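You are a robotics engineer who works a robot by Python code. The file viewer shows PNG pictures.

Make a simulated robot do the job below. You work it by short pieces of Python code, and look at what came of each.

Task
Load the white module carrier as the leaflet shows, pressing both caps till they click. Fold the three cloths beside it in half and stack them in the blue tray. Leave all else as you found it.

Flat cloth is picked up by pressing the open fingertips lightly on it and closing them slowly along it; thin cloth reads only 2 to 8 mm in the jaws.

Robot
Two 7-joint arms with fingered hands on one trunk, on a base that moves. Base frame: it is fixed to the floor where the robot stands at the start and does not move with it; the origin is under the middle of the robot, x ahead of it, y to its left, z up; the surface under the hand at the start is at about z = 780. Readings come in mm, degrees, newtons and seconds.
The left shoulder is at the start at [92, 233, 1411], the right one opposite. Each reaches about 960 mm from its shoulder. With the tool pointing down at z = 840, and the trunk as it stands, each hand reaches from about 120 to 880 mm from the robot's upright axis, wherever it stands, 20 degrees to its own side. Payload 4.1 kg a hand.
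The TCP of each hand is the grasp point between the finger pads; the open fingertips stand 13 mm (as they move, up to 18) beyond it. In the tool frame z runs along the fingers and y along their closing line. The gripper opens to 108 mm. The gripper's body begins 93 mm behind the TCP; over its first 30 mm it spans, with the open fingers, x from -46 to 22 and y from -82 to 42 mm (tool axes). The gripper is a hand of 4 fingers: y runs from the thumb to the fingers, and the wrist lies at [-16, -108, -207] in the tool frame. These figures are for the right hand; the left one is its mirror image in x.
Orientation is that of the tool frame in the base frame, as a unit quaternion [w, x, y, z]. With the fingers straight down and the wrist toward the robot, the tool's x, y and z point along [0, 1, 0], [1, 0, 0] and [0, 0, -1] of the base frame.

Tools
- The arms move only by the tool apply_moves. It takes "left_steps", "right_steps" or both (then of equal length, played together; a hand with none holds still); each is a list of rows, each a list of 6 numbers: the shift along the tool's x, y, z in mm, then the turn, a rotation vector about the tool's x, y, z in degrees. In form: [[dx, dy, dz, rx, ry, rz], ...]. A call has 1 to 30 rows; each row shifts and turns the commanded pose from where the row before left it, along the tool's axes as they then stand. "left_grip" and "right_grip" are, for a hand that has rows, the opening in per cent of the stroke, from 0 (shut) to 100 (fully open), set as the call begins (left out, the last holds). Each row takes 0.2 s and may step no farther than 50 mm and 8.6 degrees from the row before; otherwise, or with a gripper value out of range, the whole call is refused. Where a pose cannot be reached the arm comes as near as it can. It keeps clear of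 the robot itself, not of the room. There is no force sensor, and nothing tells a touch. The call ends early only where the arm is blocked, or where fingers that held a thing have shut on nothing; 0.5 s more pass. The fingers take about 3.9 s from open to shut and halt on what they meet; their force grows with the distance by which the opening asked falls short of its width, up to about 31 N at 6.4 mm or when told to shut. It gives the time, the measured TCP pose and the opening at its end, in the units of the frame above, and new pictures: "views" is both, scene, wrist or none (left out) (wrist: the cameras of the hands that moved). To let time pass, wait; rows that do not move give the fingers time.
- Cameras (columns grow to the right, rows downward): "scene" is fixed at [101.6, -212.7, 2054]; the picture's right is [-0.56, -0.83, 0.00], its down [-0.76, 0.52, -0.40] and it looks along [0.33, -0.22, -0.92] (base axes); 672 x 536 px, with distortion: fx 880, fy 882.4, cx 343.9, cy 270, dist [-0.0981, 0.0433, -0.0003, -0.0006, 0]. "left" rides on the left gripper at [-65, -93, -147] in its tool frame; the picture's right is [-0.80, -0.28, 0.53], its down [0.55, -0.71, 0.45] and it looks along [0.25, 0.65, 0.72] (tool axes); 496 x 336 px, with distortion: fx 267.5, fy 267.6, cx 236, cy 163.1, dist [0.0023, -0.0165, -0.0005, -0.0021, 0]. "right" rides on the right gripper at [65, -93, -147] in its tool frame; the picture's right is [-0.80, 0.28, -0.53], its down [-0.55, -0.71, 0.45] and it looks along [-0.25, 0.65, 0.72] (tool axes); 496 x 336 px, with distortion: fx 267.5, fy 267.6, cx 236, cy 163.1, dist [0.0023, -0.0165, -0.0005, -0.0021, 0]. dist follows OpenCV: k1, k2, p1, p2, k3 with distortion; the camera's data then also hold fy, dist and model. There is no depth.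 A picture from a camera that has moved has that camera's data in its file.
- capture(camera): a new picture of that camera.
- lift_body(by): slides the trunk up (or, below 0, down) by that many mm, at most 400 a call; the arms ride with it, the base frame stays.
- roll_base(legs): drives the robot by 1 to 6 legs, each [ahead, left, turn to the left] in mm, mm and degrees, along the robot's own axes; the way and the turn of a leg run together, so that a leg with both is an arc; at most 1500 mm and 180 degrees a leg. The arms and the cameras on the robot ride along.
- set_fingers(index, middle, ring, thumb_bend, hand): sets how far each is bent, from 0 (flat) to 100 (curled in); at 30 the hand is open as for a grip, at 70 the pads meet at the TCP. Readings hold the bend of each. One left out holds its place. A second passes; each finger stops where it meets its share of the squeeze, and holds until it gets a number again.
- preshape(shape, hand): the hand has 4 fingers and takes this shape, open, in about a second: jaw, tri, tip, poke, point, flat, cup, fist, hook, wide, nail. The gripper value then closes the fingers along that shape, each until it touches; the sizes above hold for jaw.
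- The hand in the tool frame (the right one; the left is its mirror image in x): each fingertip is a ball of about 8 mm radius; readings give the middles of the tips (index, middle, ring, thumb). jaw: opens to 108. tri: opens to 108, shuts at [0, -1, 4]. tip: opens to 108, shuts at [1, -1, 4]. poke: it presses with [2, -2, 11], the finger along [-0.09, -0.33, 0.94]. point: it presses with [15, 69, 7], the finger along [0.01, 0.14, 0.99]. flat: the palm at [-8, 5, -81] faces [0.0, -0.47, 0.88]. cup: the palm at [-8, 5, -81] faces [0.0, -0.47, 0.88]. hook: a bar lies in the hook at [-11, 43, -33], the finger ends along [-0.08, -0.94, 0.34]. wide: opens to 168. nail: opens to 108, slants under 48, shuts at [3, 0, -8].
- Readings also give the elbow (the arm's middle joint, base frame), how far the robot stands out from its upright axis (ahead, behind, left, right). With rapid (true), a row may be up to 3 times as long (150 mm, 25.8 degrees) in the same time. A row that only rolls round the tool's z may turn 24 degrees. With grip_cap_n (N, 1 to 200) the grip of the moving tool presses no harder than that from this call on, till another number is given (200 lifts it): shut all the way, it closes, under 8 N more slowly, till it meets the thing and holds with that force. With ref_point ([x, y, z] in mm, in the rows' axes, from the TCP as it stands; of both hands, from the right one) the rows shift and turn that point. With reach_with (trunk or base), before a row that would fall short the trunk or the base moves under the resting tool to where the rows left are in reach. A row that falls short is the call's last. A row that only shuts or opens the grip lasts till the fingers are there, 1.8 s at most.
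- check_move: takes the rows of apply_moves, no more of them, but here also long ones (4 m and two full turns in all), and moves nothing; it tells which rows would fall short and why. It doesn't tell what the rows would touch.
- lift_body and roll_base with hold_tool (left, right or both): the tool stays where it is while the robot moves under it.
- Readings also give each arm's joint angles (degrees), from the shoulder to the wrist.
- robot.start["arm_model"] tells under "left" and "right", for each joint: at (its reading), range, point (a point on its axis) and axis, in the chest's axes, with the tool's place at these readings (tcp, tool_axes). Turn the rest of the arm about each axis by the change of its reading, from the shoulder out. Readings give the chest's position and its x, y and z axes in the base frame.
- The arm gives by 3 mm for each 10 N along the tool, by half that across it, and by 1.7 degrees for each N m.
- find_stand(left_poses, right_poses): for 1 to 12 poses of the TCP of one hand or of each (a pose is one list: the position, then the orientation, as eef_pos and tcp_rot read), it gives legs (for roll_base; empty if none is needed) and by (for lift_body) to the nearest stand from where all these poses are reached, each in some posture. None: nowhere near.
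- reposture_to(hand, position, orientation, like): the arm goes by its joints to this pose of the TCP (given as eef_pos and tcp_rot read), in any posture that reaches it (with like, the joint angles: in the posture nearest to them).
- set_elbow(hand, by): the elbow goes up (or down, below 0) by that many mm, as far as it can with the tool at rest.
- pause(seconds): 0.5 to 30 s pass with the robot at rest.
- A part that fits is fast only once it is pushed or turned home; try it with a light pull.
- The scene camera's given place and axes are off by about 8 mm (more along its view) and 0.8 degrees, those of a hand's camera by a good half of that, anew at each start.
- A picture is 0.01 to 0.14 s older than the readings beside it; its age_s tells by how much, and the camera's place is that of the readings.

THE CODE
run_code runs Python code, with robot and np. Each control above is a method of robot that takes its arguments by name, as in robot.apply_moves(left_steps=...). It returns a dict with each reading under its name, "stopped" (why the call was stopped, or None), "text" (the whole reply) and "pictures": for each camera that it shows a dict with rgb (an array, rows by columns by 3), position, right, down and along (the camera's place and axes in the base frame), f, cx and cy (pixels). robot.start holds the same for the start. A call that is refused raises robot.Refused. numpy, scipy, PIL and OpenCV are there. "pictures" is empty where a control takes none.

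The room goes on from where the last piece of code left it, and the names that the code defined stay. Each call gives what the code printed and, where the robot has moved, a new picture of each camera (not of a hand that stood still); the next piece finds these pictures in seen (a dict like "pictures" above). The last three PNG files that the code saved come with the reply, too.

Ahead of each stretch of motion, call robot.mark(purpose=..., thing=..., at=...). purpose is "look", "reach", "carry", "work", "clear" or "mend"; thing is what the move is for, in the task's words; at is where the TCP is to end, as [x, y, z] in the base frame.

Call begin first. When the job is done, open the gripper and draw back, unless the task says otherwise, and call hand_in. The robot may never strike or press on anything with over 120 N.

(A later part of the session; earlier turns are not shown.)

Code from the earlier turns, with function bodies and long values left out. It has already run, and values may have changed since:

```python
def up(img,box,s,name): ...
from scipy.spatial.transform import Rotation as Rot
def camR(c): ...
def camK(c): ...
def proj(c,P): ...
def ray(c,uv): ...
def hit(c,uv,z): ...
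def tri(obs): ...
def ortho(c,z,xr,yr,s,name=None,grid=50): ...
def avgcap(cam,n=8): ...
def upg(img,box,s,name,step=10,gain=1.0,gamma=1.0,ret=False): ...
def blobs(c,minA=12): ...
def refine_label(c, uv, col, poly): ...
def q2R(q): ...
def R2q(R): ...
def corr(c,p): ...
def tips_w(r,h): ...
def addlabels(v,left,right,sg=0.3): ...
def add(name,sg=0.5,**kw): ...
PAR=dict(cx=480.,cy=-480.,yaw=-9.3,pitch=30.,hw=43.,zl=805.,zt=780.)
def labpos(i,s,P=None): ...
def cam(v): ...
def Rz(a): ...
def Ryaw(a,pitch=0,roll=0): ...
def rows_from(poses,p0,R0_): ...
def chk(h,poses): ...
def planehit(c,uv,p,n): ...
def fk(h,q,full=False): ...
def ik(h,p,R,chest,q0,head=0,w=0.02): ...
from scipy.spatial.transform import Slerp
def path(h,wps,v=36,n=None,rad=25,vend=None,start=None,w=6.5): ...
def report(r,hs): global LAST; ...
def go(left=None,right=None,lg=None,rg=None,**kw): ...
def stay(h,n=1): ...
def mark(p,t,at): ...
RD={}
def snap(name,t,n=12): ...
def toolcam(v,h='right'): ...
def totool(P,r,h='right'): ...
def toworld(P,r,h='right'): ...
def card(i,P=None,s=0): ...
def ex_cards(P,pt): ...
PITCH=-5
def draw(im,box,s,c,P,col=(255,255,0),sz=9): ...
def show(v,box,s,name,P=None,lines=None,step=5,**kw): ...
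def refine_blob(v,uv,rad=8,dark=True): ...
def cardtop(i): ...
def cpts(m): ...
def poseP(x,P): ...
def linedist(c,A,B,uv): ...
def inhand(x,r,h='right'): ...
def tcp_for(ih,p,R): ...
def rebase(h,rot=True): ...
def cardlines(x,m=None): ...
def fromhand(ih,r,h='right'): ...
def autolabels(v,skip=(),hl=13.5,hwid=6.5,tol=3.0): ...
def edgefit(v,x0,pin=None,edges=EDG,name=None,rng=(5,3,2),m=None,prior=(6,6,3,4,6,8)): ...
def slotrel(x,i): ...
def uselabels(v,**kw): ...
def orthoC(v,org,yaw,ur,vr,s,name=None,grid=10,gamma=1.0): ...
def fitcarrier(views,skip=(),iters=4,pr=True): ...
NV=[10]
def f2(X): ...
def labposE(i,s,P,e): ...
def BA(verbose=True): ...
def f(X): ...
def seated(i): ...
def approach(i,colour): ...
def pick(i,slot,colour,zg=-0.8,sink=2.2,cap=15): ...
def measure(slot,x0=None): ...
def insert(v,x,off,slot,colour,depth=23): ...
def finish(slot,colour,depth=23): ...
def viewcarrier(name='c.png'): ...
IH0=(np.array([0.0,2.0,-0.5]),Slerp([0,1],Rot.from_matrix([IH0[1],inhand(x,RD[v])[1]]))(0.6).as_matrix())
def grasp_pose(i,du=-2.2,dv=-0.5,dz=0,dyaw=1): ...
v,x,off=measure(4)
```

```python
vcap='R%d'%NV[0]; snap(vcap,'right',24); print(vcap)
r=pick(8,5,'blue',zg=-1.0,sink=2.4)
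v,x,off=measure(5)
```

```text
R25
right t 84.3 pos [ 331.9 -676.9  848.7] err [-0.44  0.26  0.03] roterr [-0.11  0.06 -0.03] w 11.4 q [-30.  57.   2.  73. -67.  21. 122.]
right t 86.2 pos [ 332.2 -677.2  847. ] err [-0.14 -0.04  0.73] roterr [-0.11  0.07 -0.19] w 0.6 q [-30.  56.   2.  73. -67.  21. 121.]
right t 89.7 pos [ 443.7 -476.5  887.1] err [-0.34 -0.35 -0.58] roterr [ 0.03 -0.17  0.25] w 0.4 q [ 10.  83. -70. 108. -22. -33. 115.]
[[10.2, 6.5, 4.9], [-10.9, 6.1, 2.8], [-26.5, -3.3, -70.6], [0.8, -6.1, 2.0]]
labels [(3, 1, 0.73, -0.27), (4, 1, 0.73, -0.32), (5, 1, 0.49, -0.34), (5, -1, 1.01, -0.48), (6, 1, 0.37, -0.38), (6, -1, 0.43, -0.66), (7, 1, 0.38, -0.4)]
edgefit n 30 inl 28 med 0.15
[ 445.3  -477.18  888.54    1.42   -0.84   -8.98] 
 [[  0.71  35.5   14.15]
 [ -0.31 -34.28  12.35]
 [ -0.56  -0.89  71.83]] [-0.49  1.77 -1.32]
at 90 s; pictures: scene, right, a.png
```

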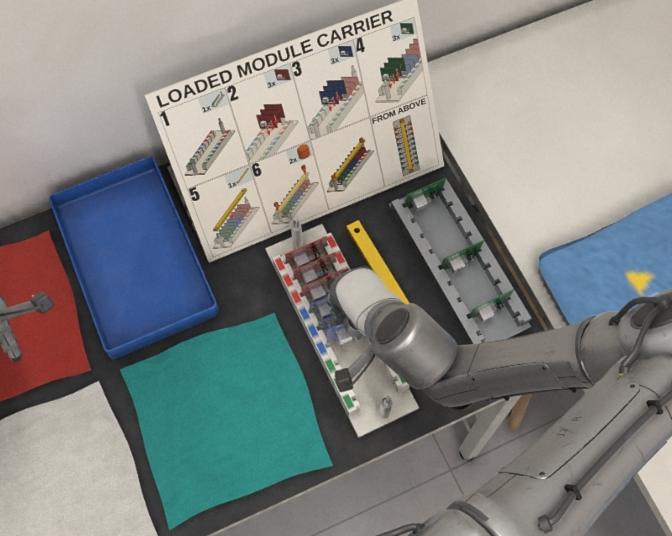

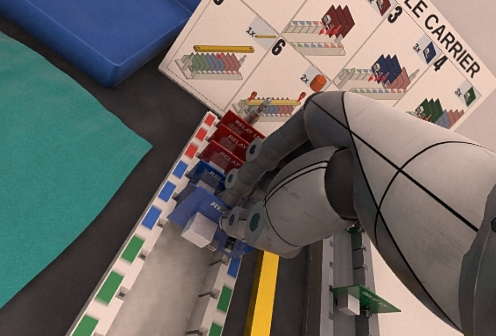

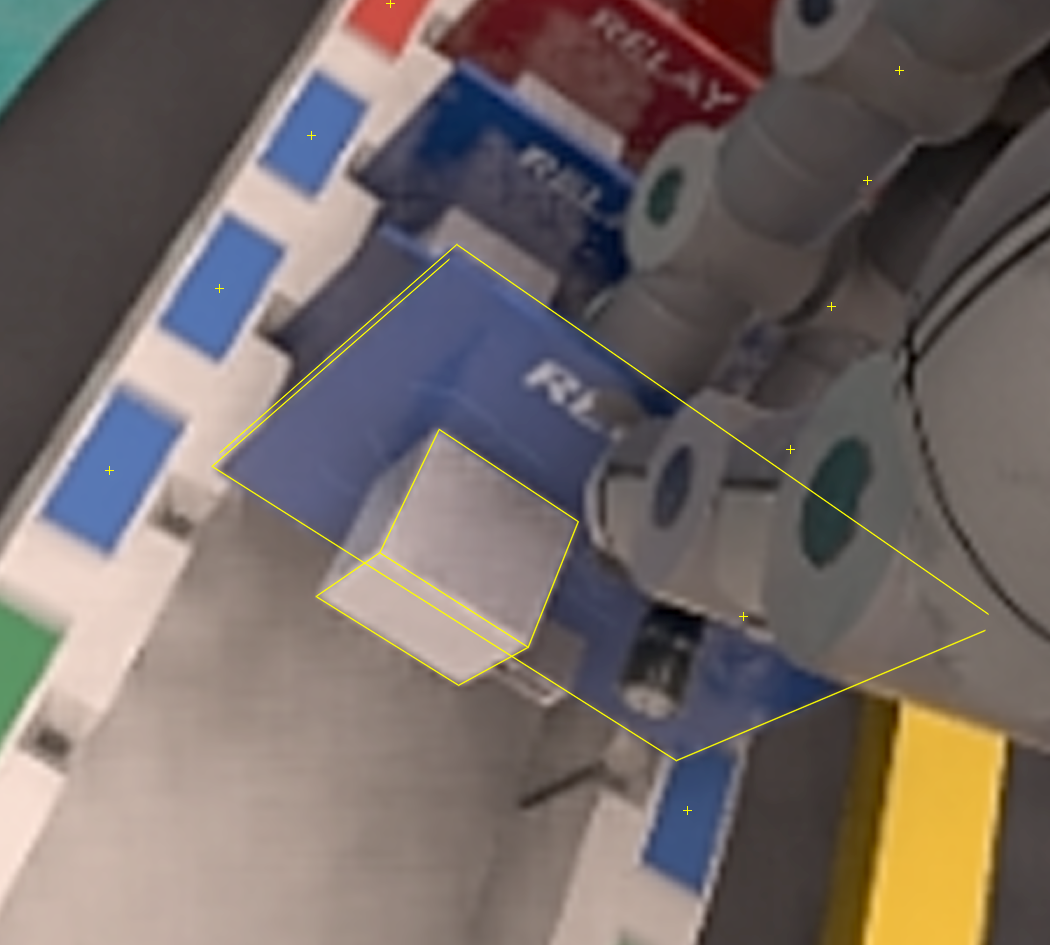

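```python
if insert(v,x,off,5,'blue',depth=22.5):
    r=approach(0,'green'); viewcarrier()
```

```text
right t 91.4 pos [ 445.3 -476.3  867.8] err [ 0.52 -0.1  -0.09] roterr [-0.04  0.09 -0.16] w 0.6 q [ 11.  81. -71. 106. -21. -33. 112.]
edgefit n 19 inl 18 med 0.1
pred [  0.95  34.58  -6.04   1.15 -35.22  -6.14   1.02  -0.4   52.52] 
seen [  0.66  34.68  -6.04   0.48 -35.12  -6.29   0.81  -0.43  52.44]
ok True
right t 92.7 pos [ 445.1 -476.5  851.2] err [ 0.58 -0.35 -0.19] roterr [-0.04  0.09 -0.16] w 0.9 q [ 11.  79. -72. 103. -23. -32. 114.]
right t 94.6 pos [ 443.5 -475.9  852.2] err [0.56 0.03 0.21] roterr [-0.04  0.09 -0.16] w 12.0 q [ 11.  79. -72. 104. -23. -32. 114.]
right t 97.8 pos [ 571.5 -709.7  851.1] err [ 1.53 -0.09 -1.06] roterr [ 0.3   0.3  -0.35] w 12.0 q [ 21.  65. -60.  42. -15.  17. 101.]
carrier [ 475.68 -480.63   -8.15] n 18 rms 0.07
at 98 s; pictures: scene, right, b.png, c.png
```

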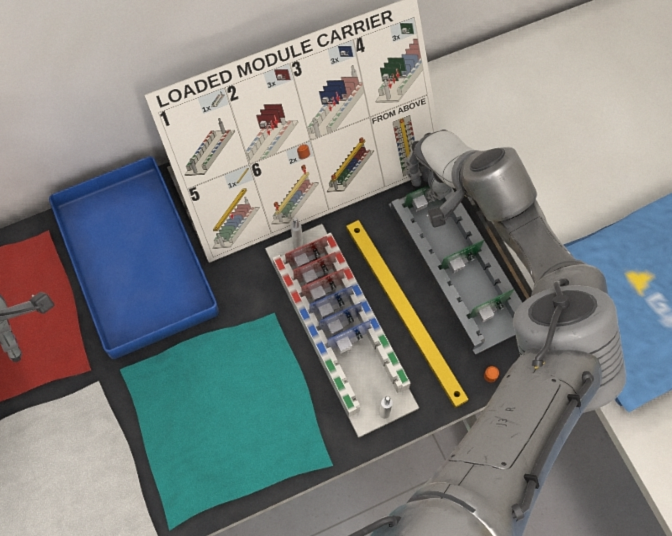

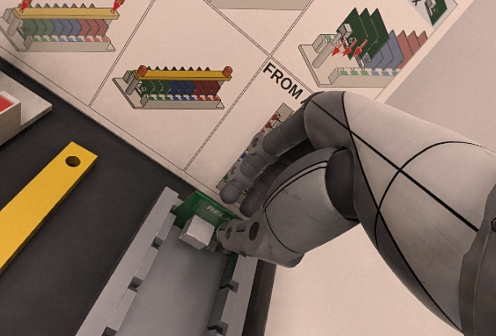

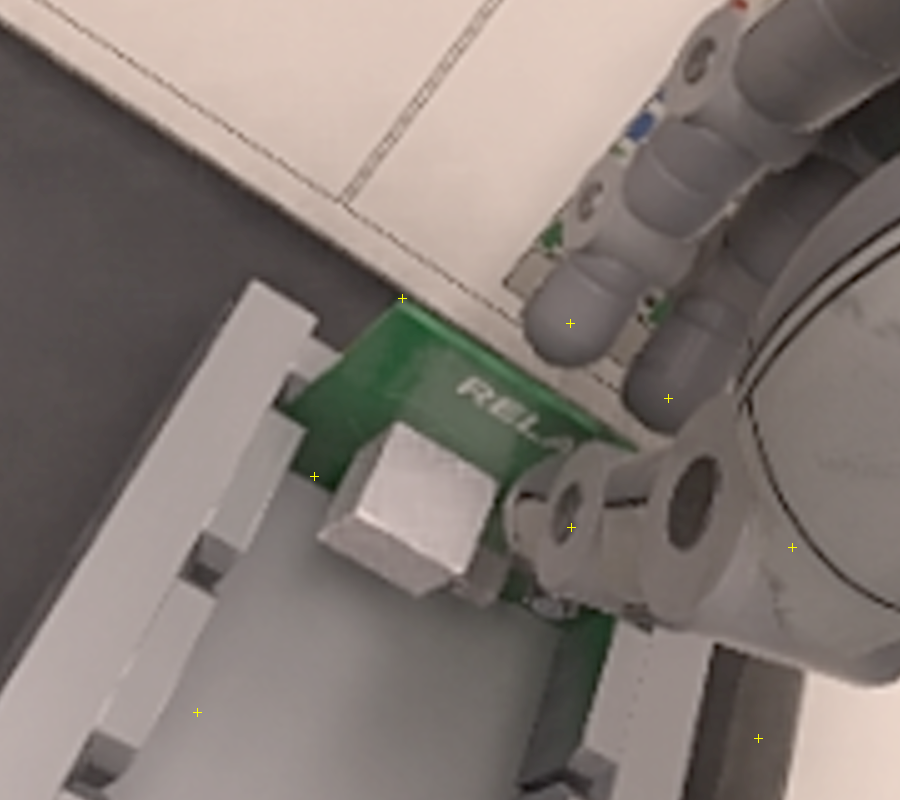

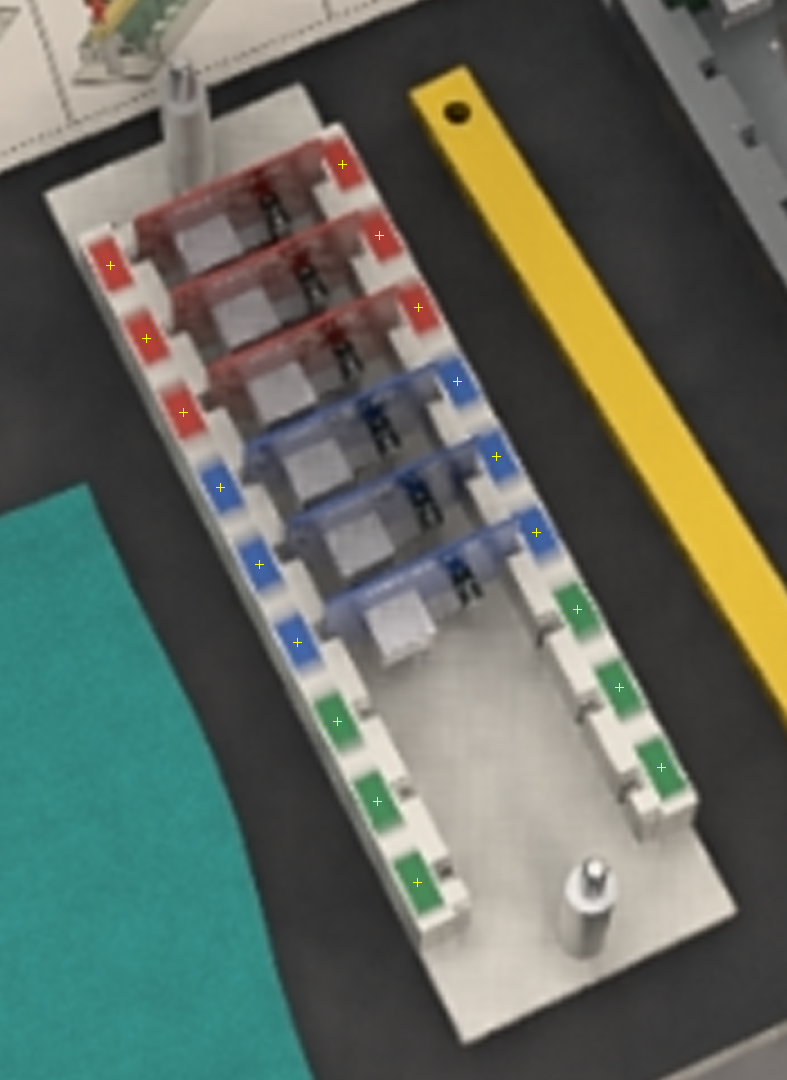

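```python
r=pick(0,6,'green',zg=-2.0,sink=1.4)
v,x,off=measure(6)
```

```text
right t 98.7 pos [ 569.9 -709.5  847. ] err [-0.07  0.11 -0.66] roterr [-0.11  0.06  0.04] w 12.0 q [ 20.  64. -59.  43. -14.  16. 100.]
right t 100.4 pos [ 570.2 -709.9  846.4] err [ 0.23 -0.29  0.14] roterr [-0.11  0.06  0.04] w 0.6 q [ 20.  64. -59.  42. -14.  17. 100.]
right t 104.4 pos [ 414.5 -470.4  886.5] err [ 0.16  1.49 -1.18] roterr [-0.28  0.02  0.09] w 0.0 q [  4.  84. -67. 111. -27. -34. 118.]
[[9.0, 6.8, 4.8], [-8.9, 6.4, 3.7], [-27.4, -3.4, -70.8], [2.3, -6.4, 2.9]]
labels [(4, 1, 0.54, -0.28), (5, 1, 0.42, -0.33), (6, 1, 0.3, -0.33), (6, -1, 1.31, -0.2), (7, 1, 0.32, -0.38), (7, -1, 0.29, -0.67), (8, 1, 0.12, -0.42)]
edgefit n 30 inl 29 med 0.1
[ 417.45 -470.71  888.64    2.14    0.62  -10.28] 
 [[  1.51  38.57  14.62]
 [ -1.1  -31.14  12.1 ]
 [  0.95   1.56  71.92]] [ 0.05  3.12 -1.9 ]
at 104 s; pictures: scene, right, a.png
```

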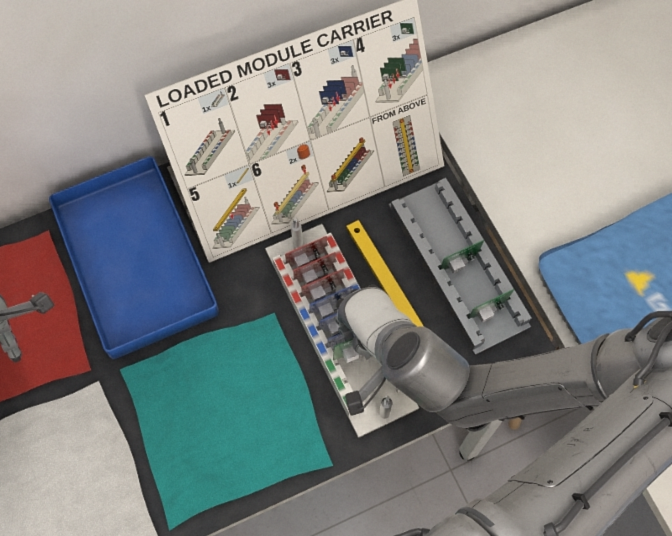

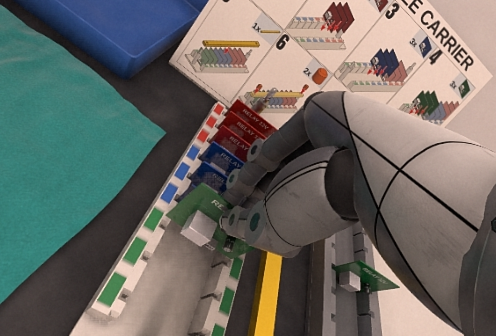

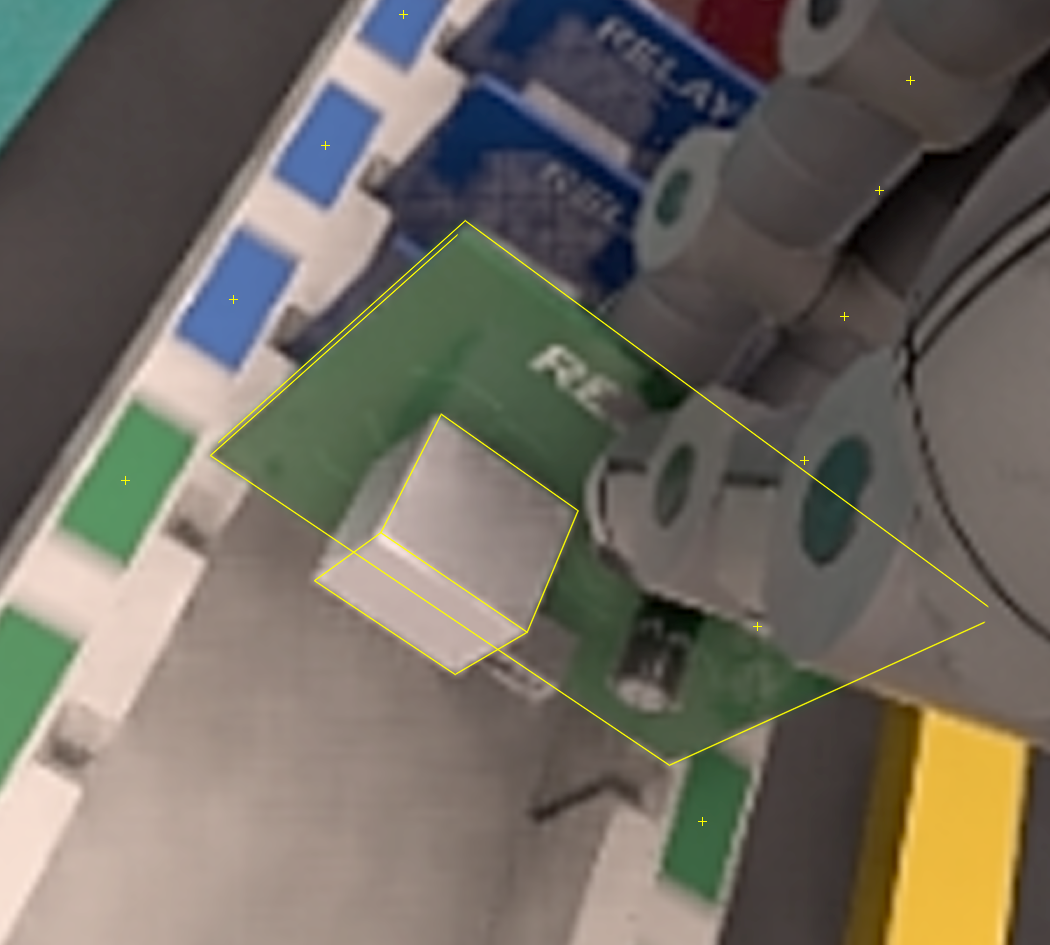

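```python
if insert(v,x,off,6,'green',depth=22.5):
    r=approach(4,'green'); viewcarrier()
```

```text
right t 106.1 pos [ 413.8 -472.8  867. ] err [ 0.18 -0.42 -0.15] roterr [ 0.02 -0.14  0.26] w 0.0 q [  4.  81. -67. 108. -29. -34. 116.]
edgefit n 19 inl 18 med 0.12
pred [  0.73  34.05  -6.22   0.4  -35.76  -6.08   0.56  -0.73  52.45] 
seen [  0.75  34.21  -6.12  -0.38 -35.59  -6.27   0.11  -0.82  52.41]
ok True
right t 107.4 pos [ 413.5 -472.9  850.8] err [-0.02 -0.74  0.15] roterr [ 0.02 -0.14  0.26] w 0.0 q [  4.  79. -68. 105. -31. -34. 117.]
right t 109.7 pos [ 412.4 -472.8  850. ] err [ 0.46 -0.86 -1.25] roterr [ 0.02 -0.14  0.26] w 11.8 q [  4.  79. -68. 105. -31. -34. 117.]
right t 113.0 pos [ 451.6 -694.4  851.5] err [ 0.34 -1.09 -0.67] roterr [ 0.2  -0.12  0.04] w 11.8 q [ -8.  68. -29.  63. -42.  13. 115.]
carrier [ 475.66 -480.63   -8.16] n 18 rms 0.07
at 113 s; pictures: scene, right, b.png, c.png
```

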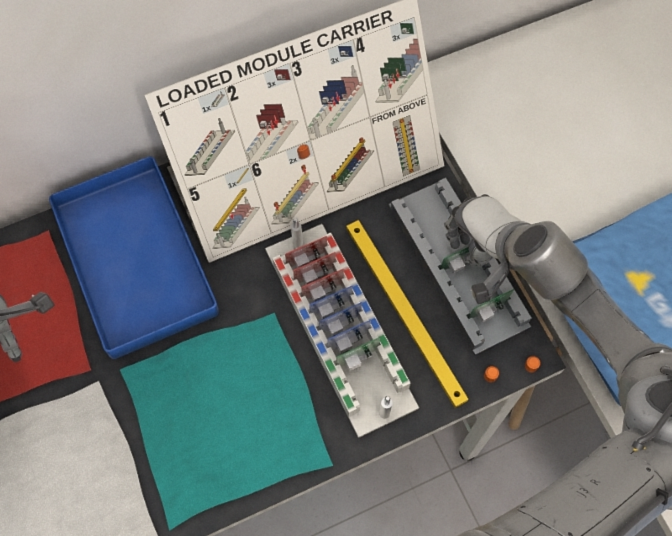

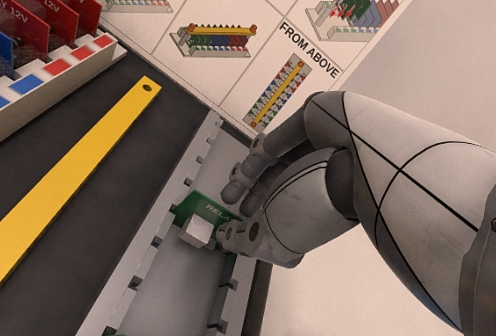

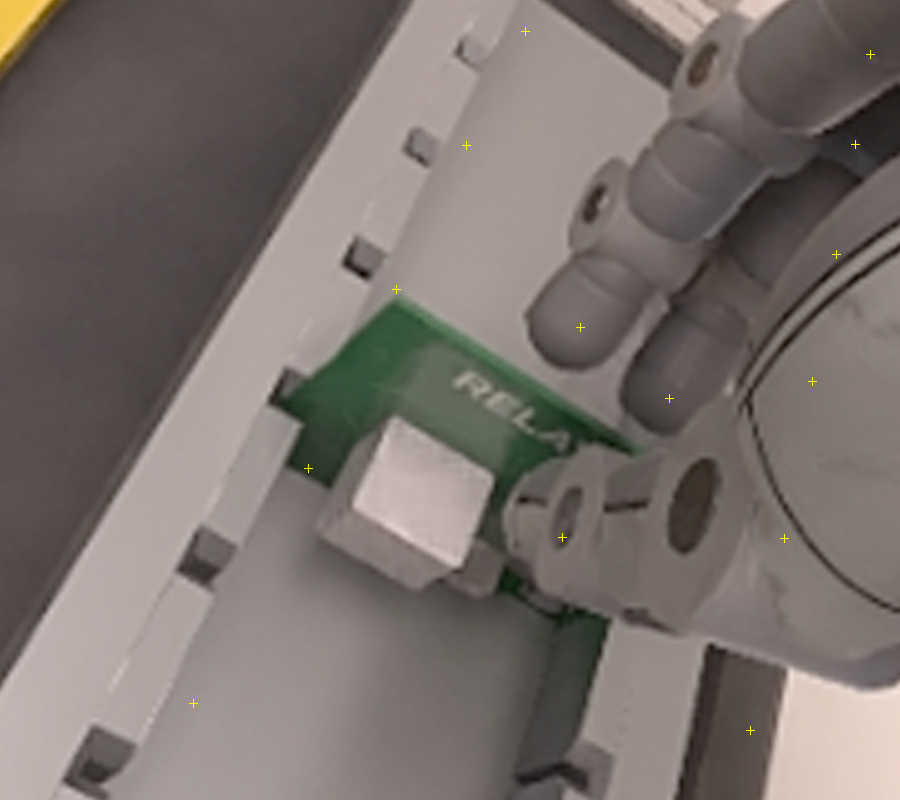

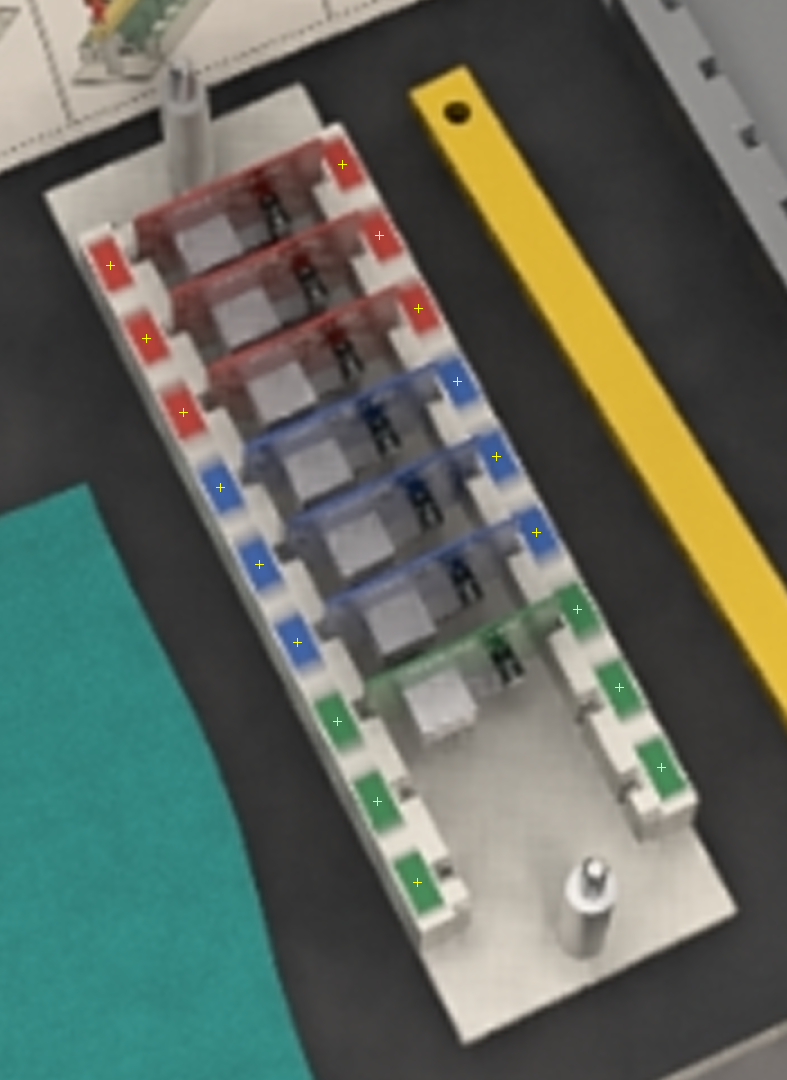

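```python
IH0=(np.array([0.0,2.0,-1.0]),Slerp([0,1],Rot.from_matrix([IH0[1],inhand(x,RD[v])[1]]))(0.55).as_matrix())
r=pick(4,7,'green',zg=-1.8,sink=1.4)
v,x,off=measure(7)
```

```text
right t 113.8 pos [ 450.8 -693.   847.7] err [-0.46  0.31 -0.17] roterr [0.21 0.04 0.13] w 11.8 q [ -8.  68. -29.  63. -42.  13. 114.]
right t 115.7 pos [ 451.2 -693.4  847.4] err [-0.06 -0.09  0.93] roterr [ 0.13 -0.03  0.04] w 0.0 q [ -8.  68. -28.  63. -42.  13. 114.]
right t 119.2 pos [ 384.4 -467.7  886.6] err [-0.27 -0.   -0.56] roterr [-0.13  0.01 -0.13] w 0.0 q [ -2.  85. -64. 113. -32. -36. 119.]
[[7.7, 7.5, 4.0], [-10.0, 6.4, 3.7], [-27.7, -4.6, -70.8], [0.8, -6.3, 3.9]]
labels [(5, 1, 0.54, -0.19), (6, 1, 0.54, -0.21), (7, 1, 0.49, -0.29), (7, -1, 1.48, -0.35), (8, 1, 0.35, -0.3), (8, -1, 0.39, -0.57)]
edgefit n 31 inl 30 med 0.09
[ 385.69 -468.26  888.02   -0.63   -2.15  -10.62] 
 [[  2.9   33.81  12.48]
 [ -0.11 -35.93  13.  ]
 [ -0.83  -0.52  71.3 ]] [-0.46  1.45 -1.29]
at 119 s; pictures: scene, right, a.png
```

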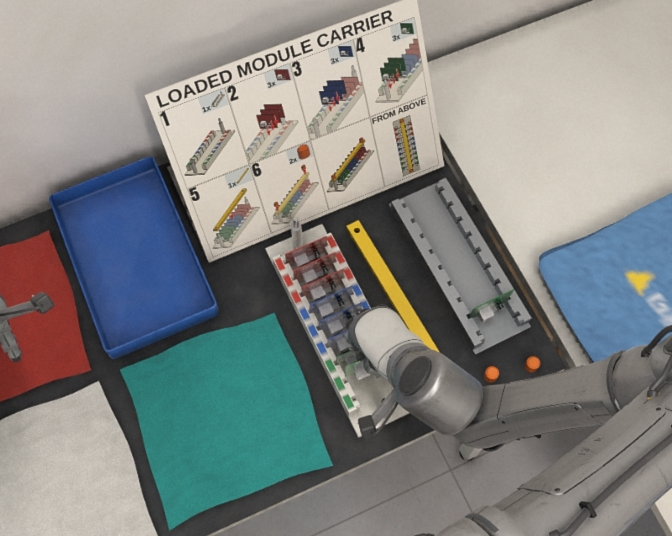

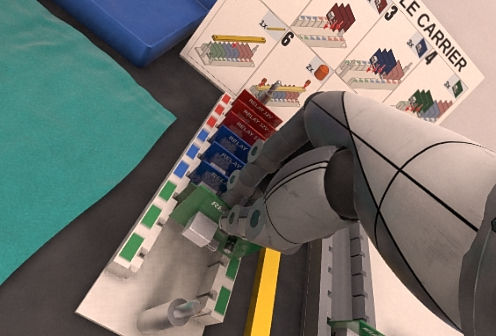

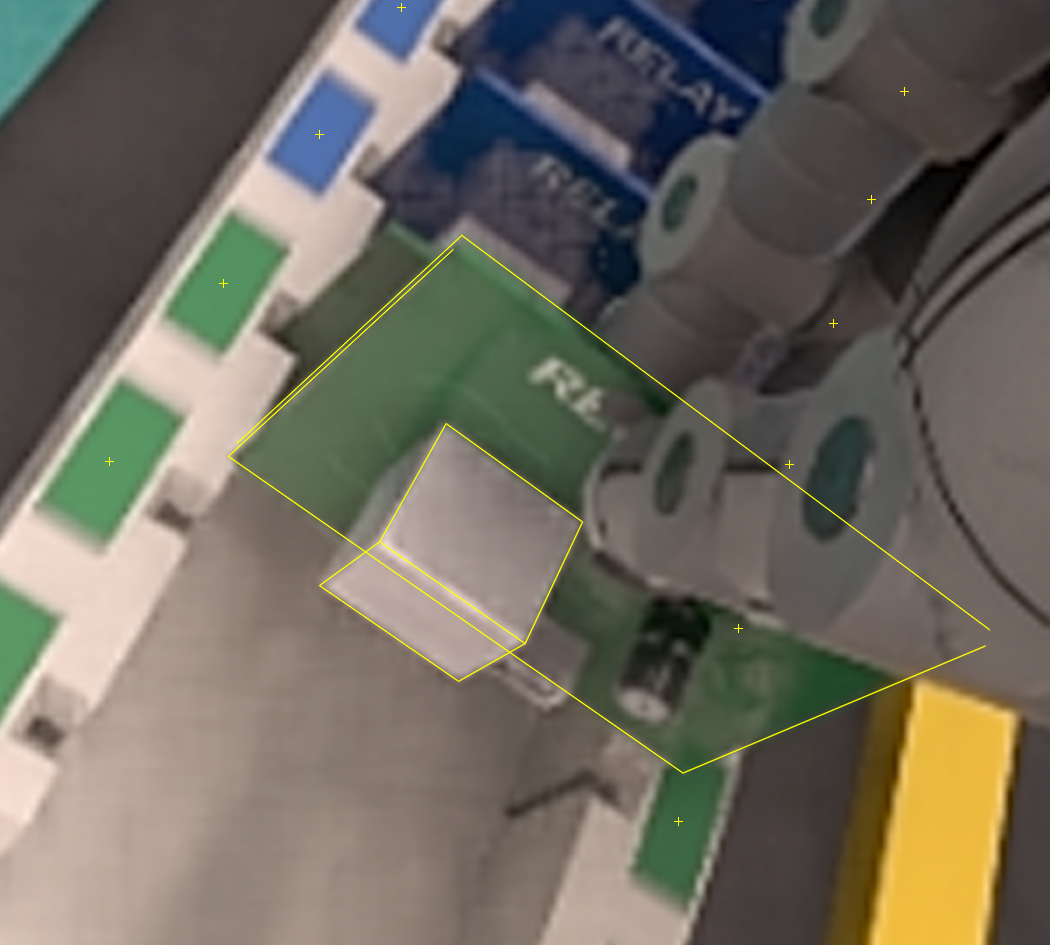

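```python
DV=-19.5
def grasp_pose(i,du=-2.2,dv=None,dz=0,dyaw=1):
    return cardtop(i)+Rz(PAR['ryaw'])@[du,DV,dz],Ryaw(PAR['ryaw']+dyaw,PITCH)
v7=v
if insert(v,x,off,7,'green',depth=22.5):
    r=approach(7,'green'); viewcarrier()
```

```text
right t 120.9 pos [ 386.  -468.   868.3] err [ 0.32 -0.3   0.34] roterr [0.   0.01 0.43] w 0.0 q [ -0.  83. -65. 110. -30. -31. 116.]
edgefit n 19 inl 19 med 0.13
pred [  1.12  34.38  -5.64   0.6  -35.42  -5.68   0.87  -0.55  52.94] 
seen [  0.69  34.22  -5.72   0.18 -35.58  -5.52   0.69  -0.51  52.98]
ok True
right t 122.2 pos [ 385.3 -467.9  851.6] err [-0.23 -0.34  0.14] roterr [0.   0.01 0.43] w 0.0 q [ -1.  81. -64. 107. -32. -31. 116.]
right t 123.8 pos [ 384.  -467.4  852.3] err [ 0.06 -0.07  0.24] roterr [0.   0.01 0.43] w 12.2 q [ -1.  81. -64. 107. -32. -31. 116.]
right t 127.0 pos [ 358.9 -699.3  852.1] err [-0.75  0.36 -0.07] roterr [ 0.13 -0.04  0.13] w 12.2 q [-25.  61.  -4.  68. -59.  20. 118.]
carrier [ 475.66 -480.63   -8.16] n 18 rms 0.06
at 127 s; pictures: scene, right, b.png, c.png
```

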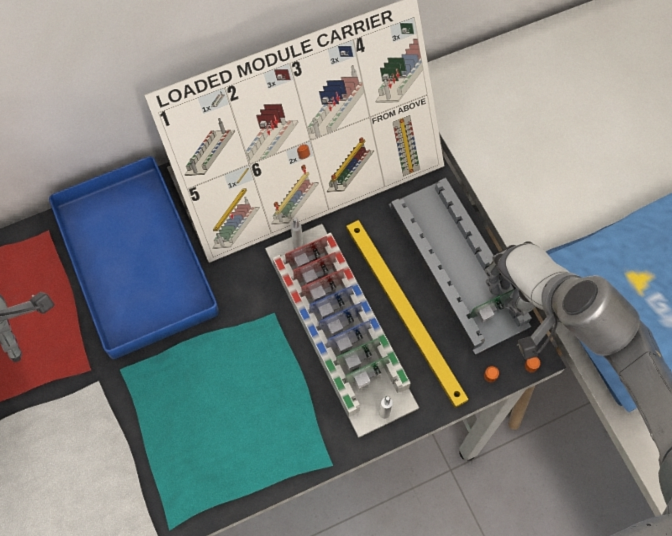

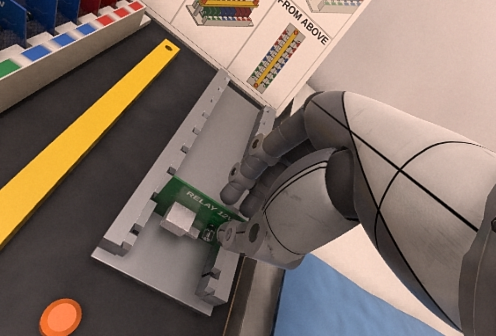

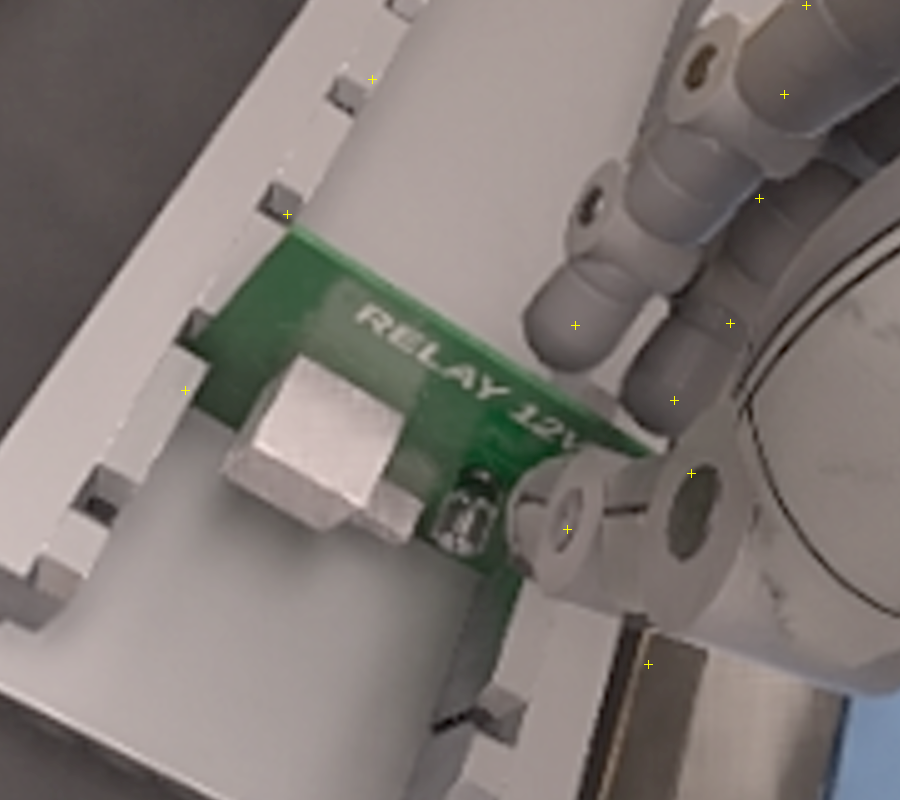

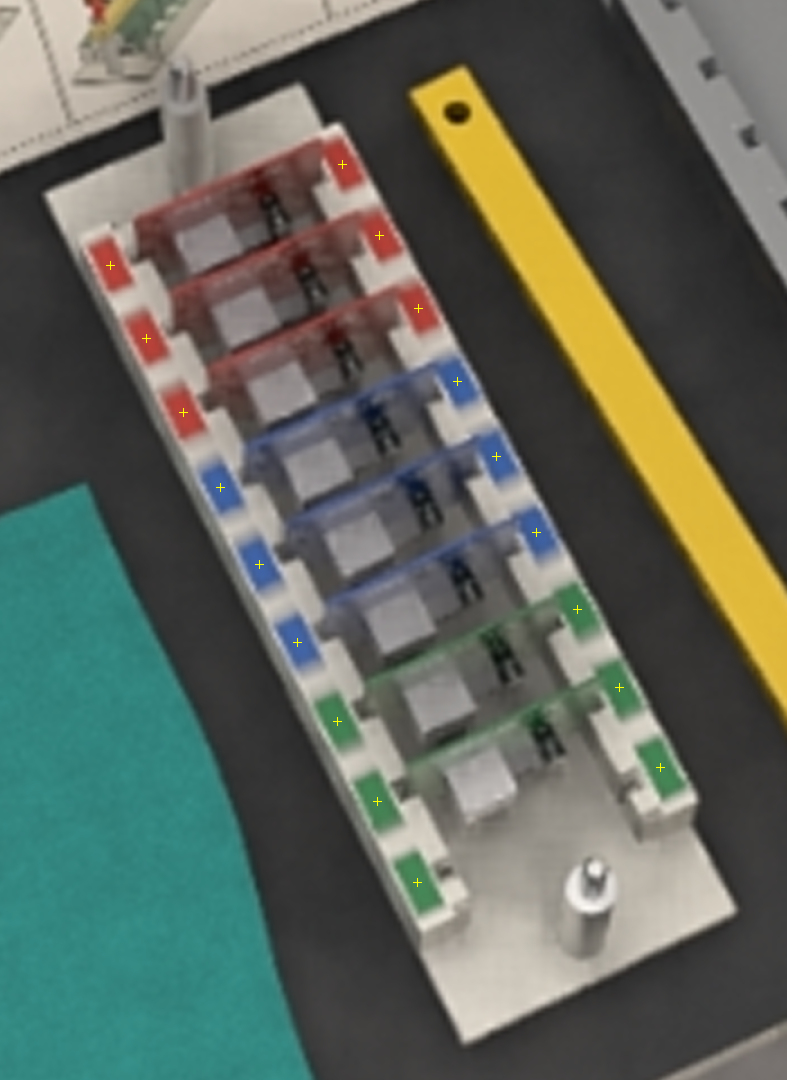

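```python
vcap2='R%d'%NV[0]; snap(vcap2,'right',24); print(vcap2)
IH0=(np.array([19.3,3.4,-1.0]),IH0[1])
r=pick(7,8,'green',zg=-1.8,sink=1.4,cap=17)
v,x,off=measure(8)
```

```text
R34
right t 127.7 pos [ 359.7 -700.   848.6] err [ 0.05 -0.34  0.73] roterr [ 0.13 -0.04  0.13] w 12.2 q [-25.  60.  -4.  68. -59.  20. 117.]
right t 129.6 pos [ 360.7 -700.7  847.4] err [ 1.05 -1.04  0.93] roterr [ 0.04 -0.11  0.12] w 0.0 q [-25.  60.  -4.  67. -59.  20. 117.]
right t 132.8 pos [ 352.1 -482.1  887.4] err [0.36 0.41 0.02] roterr [-0.13  0.01 -0.13] w 0.0 q [-14.  85. -54. 113. -37. -33. 120.]
[[9.5, 5.9, 4.8], [-7.9, 3.6, 4.1], [-27.1, -5.5, -71.0], [0.9, -7.6, 4.1]]
labels [(7, 1, 0.54, -0.17), (8, 1, 0.4, -0.22)]
edgefit n 30 inl 26 med 0.23
[ 355.96 -463.09  886.52   -1.91    0.4    -7.55] 
 [[ -1.62  33.29  10.06]
 [ -0.88 -36.48  12.41]
 [ -1.     0.38  69.8 ]] [19.3   2.    0.72]
at 133 s; pictures: scene, right, a.png
```

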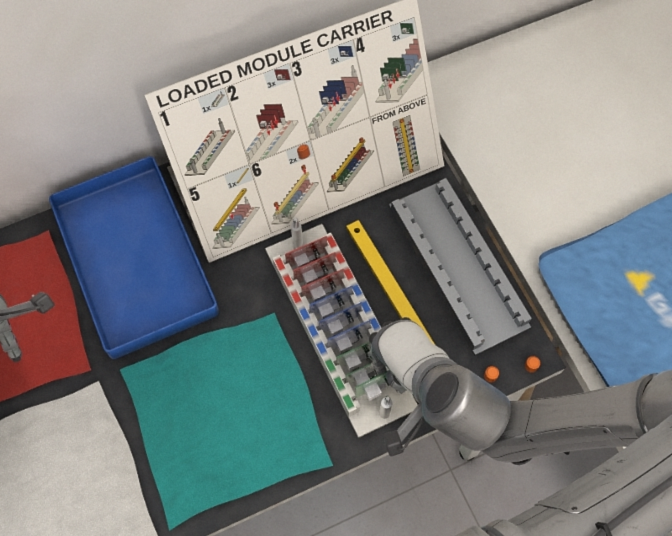

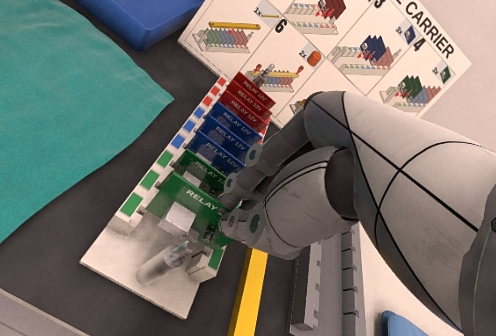

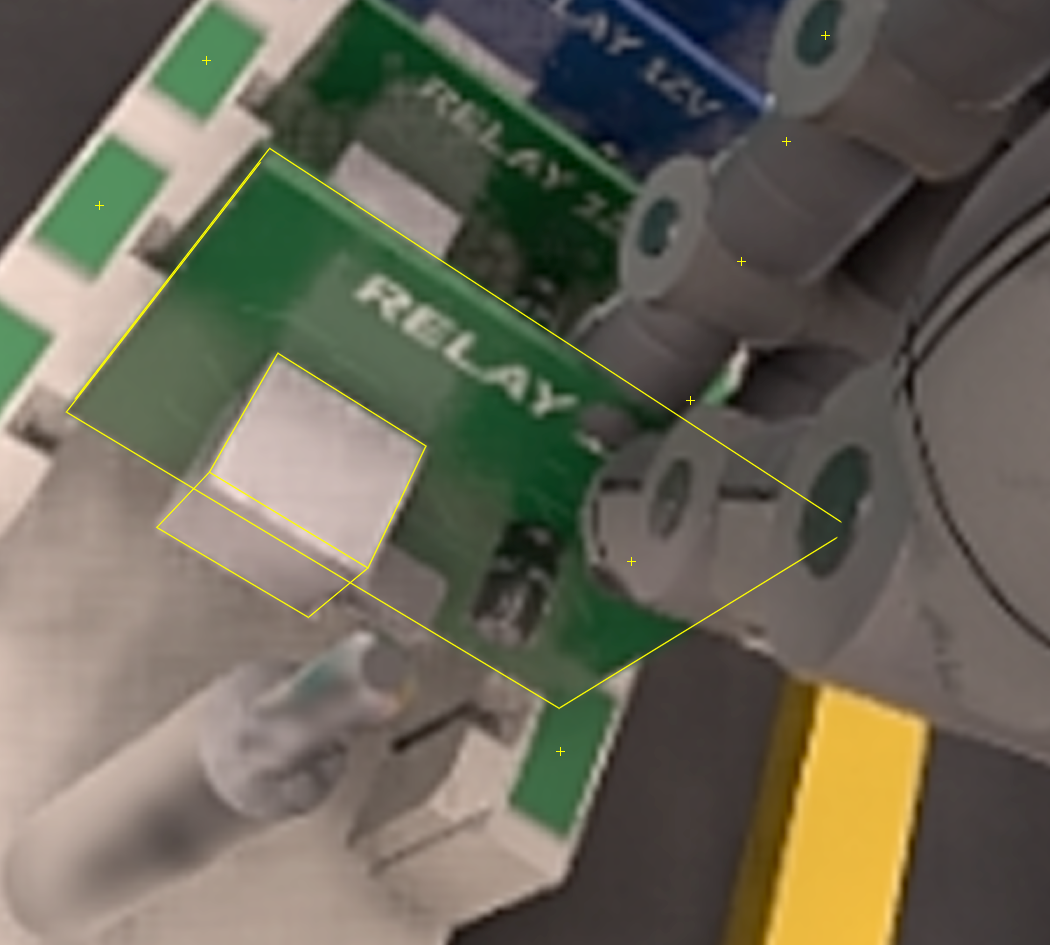

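```python
EDG3=[('TLf','TRf',.15,.62),('TLf','BLf',.5,.95),('BLn','BRn',.04,.2),('BLn','BRn',.84,.96),('BRn','TRn',.08,.48),('a','b',.1,.9),('a','c',.1,.9),('b','d',.1,.8),('e','f',.1,.9)]
snap(v,'right',24)
x2=edgefit(v,x,pin=(toworld([0,0,3.4],RD[v]),-1.3),edges=EDG3,rng=(2,1.5)); print(x2,'\n',slotrel(x2,8),totool(x2[:3],RD[v]))
show(v,(135,160,255,270),11,'a.png',None,None,step=5,gamma=0.8)
show(v,(135,160,255,270),11,'b.png',None,cardlines(x2),step=0,gamma=0.8)
```

```text
edgefit n 31 inl 31 med 0.15
[ 355.9  -463.28  886.14   -1.73    0.12   -7.5 ] 
 [[ -1.41  33.29   9.79]
 [ -0.6  -36.48  11.9 ]
 [ -1.02   0.17  69.43]] [19.11  1.93  1.09]
at 133 s; pictures: a.png, b.png
```

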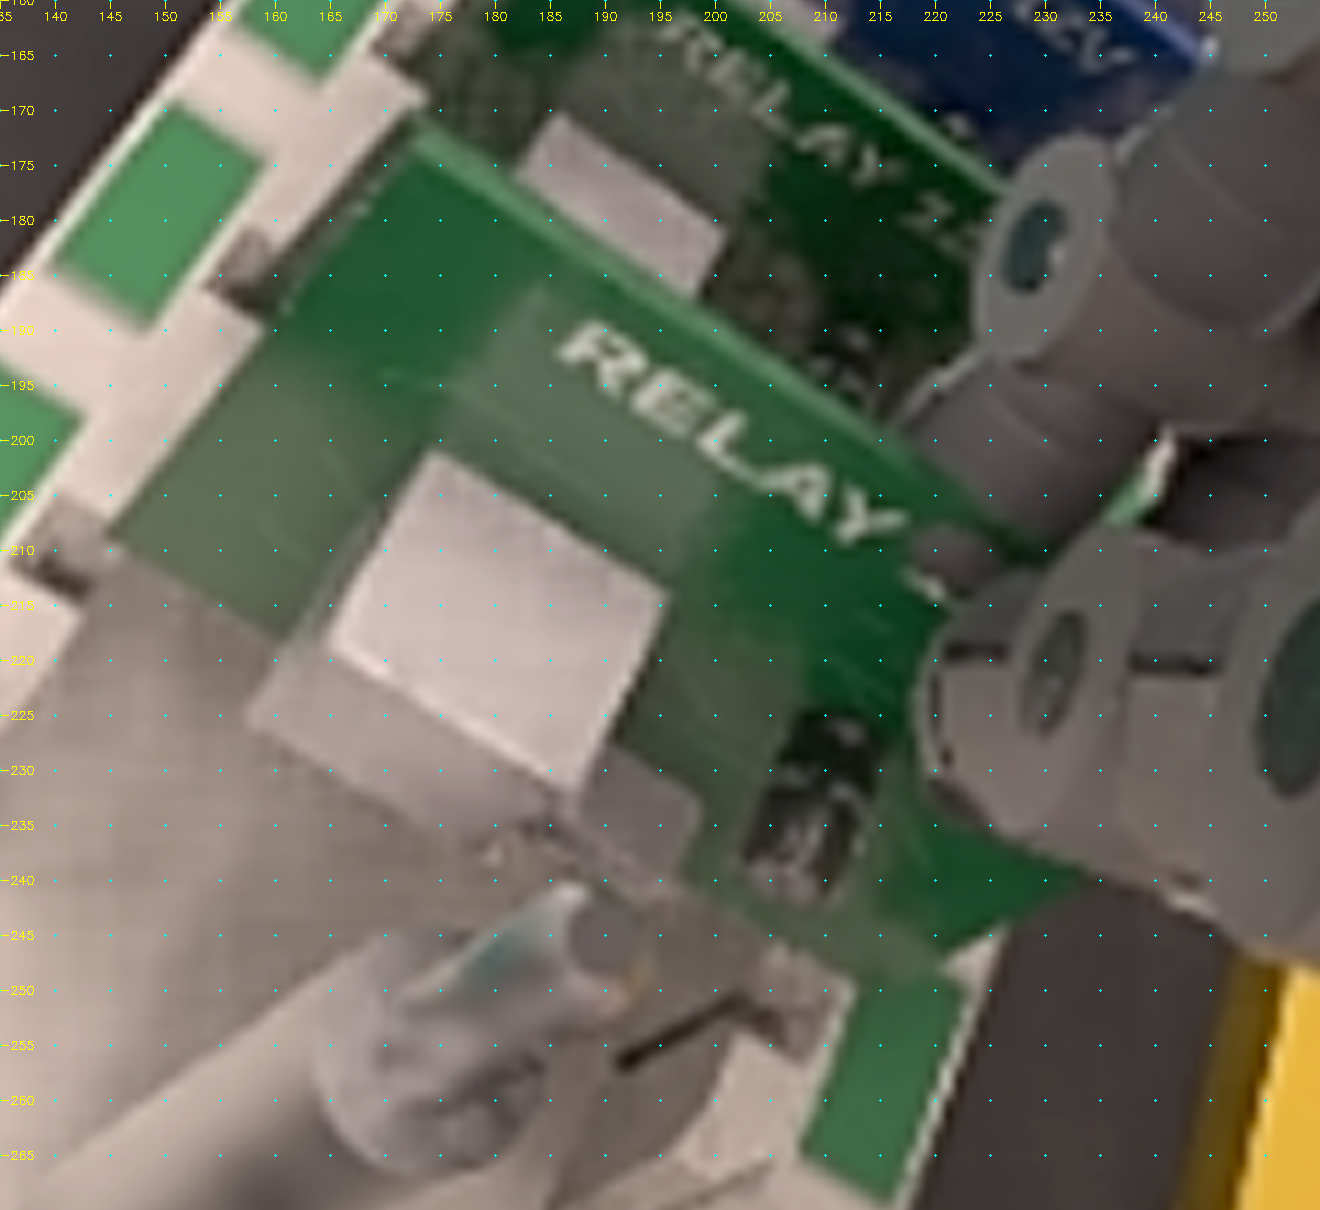

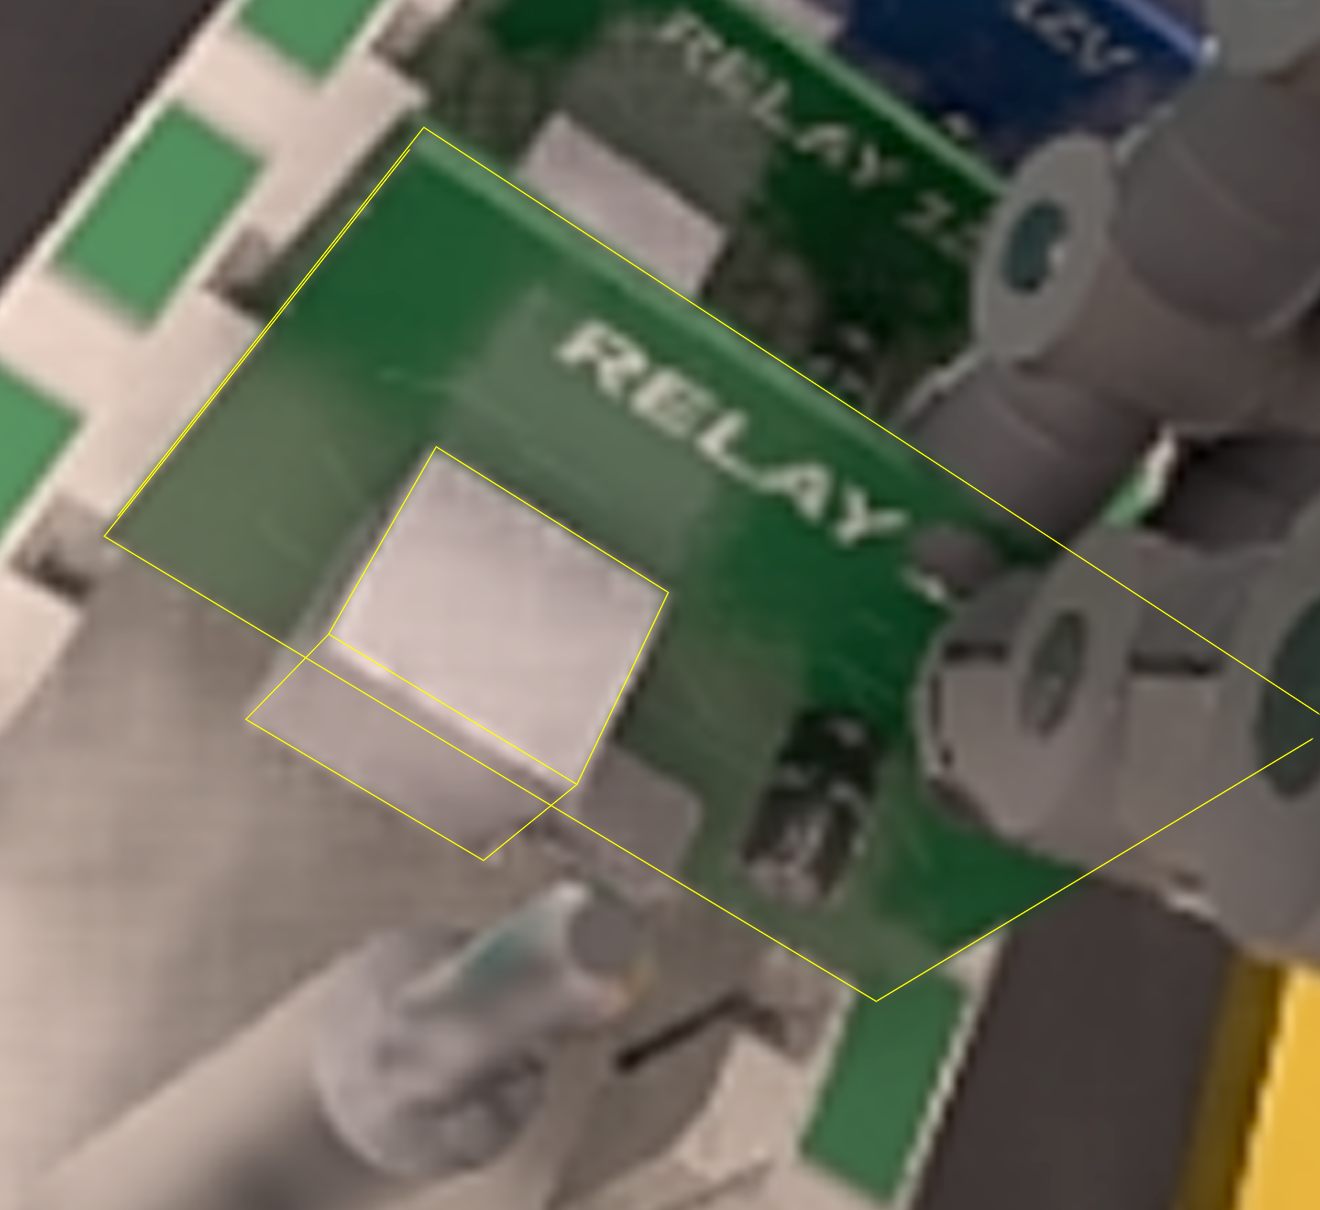

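```python
v8=v
EDG2=[('TLf','TRf',.15,.6),('TLf','BLf',.3,.7),('a','b',.1,.9),('a','c',.1,.9),('b','d',.1,.8)]
ok=insert(v,x2,off,8,'green',depth=23)
NV[0]+=1; v9='R%d'%NV[0]; snap(v9,'right',24); snap('S%d'%NV[0],'scene'); fitcarrier(['S%d'%NV[0]])
show(v9,(110,130,270,300),7,'a.png',[labpos(i,s_) for i in range(9) for s_ in(1,-1)],None,step=5,gamma=0.8); print(v7,v8,v9)
```

```text
right t 134.3 pos [ 353.5 -483.   869.8] err [ 0.2  -0.34 -0.2 ] roterr [-0.1  -0.16  0.31] w 0.0 q [-14.  82. -52. 109. -39. -30. 122.]
edgefit n 19 inl 19 med 0.06
pred [  1.13  34.26  -6.32   0.73 -35.55  -6.16   0.82  -0.51  52.36] 
seen [  0.87  34.25  -6.27   0.22 -35.56  -5.86   0.54  -0.31  52.54]
ok True
right t 135.6 pos [ 352.7 -483.4  853.6] err [-0.5  -0.91  0.6 ] roterr [-0.1  -0.16  0.31] w 0.0 q [-14.  80. -52. 107. -40. -30. 122.]
right t 137.1 pos [ 351.2 -483.3  853.9] err [-0.42 -1.03  0.3 ] roterr [-0.1  -0.16  0.31] w 10.4 q [-15.  80. -52. 107. -40. -30. 122.]
carrier [ 475.69 -480.65   -8.14] n 15 rms 0.07
R32 R35 R37
at 137 s; pictures: scene, right, b.png, a.png
```

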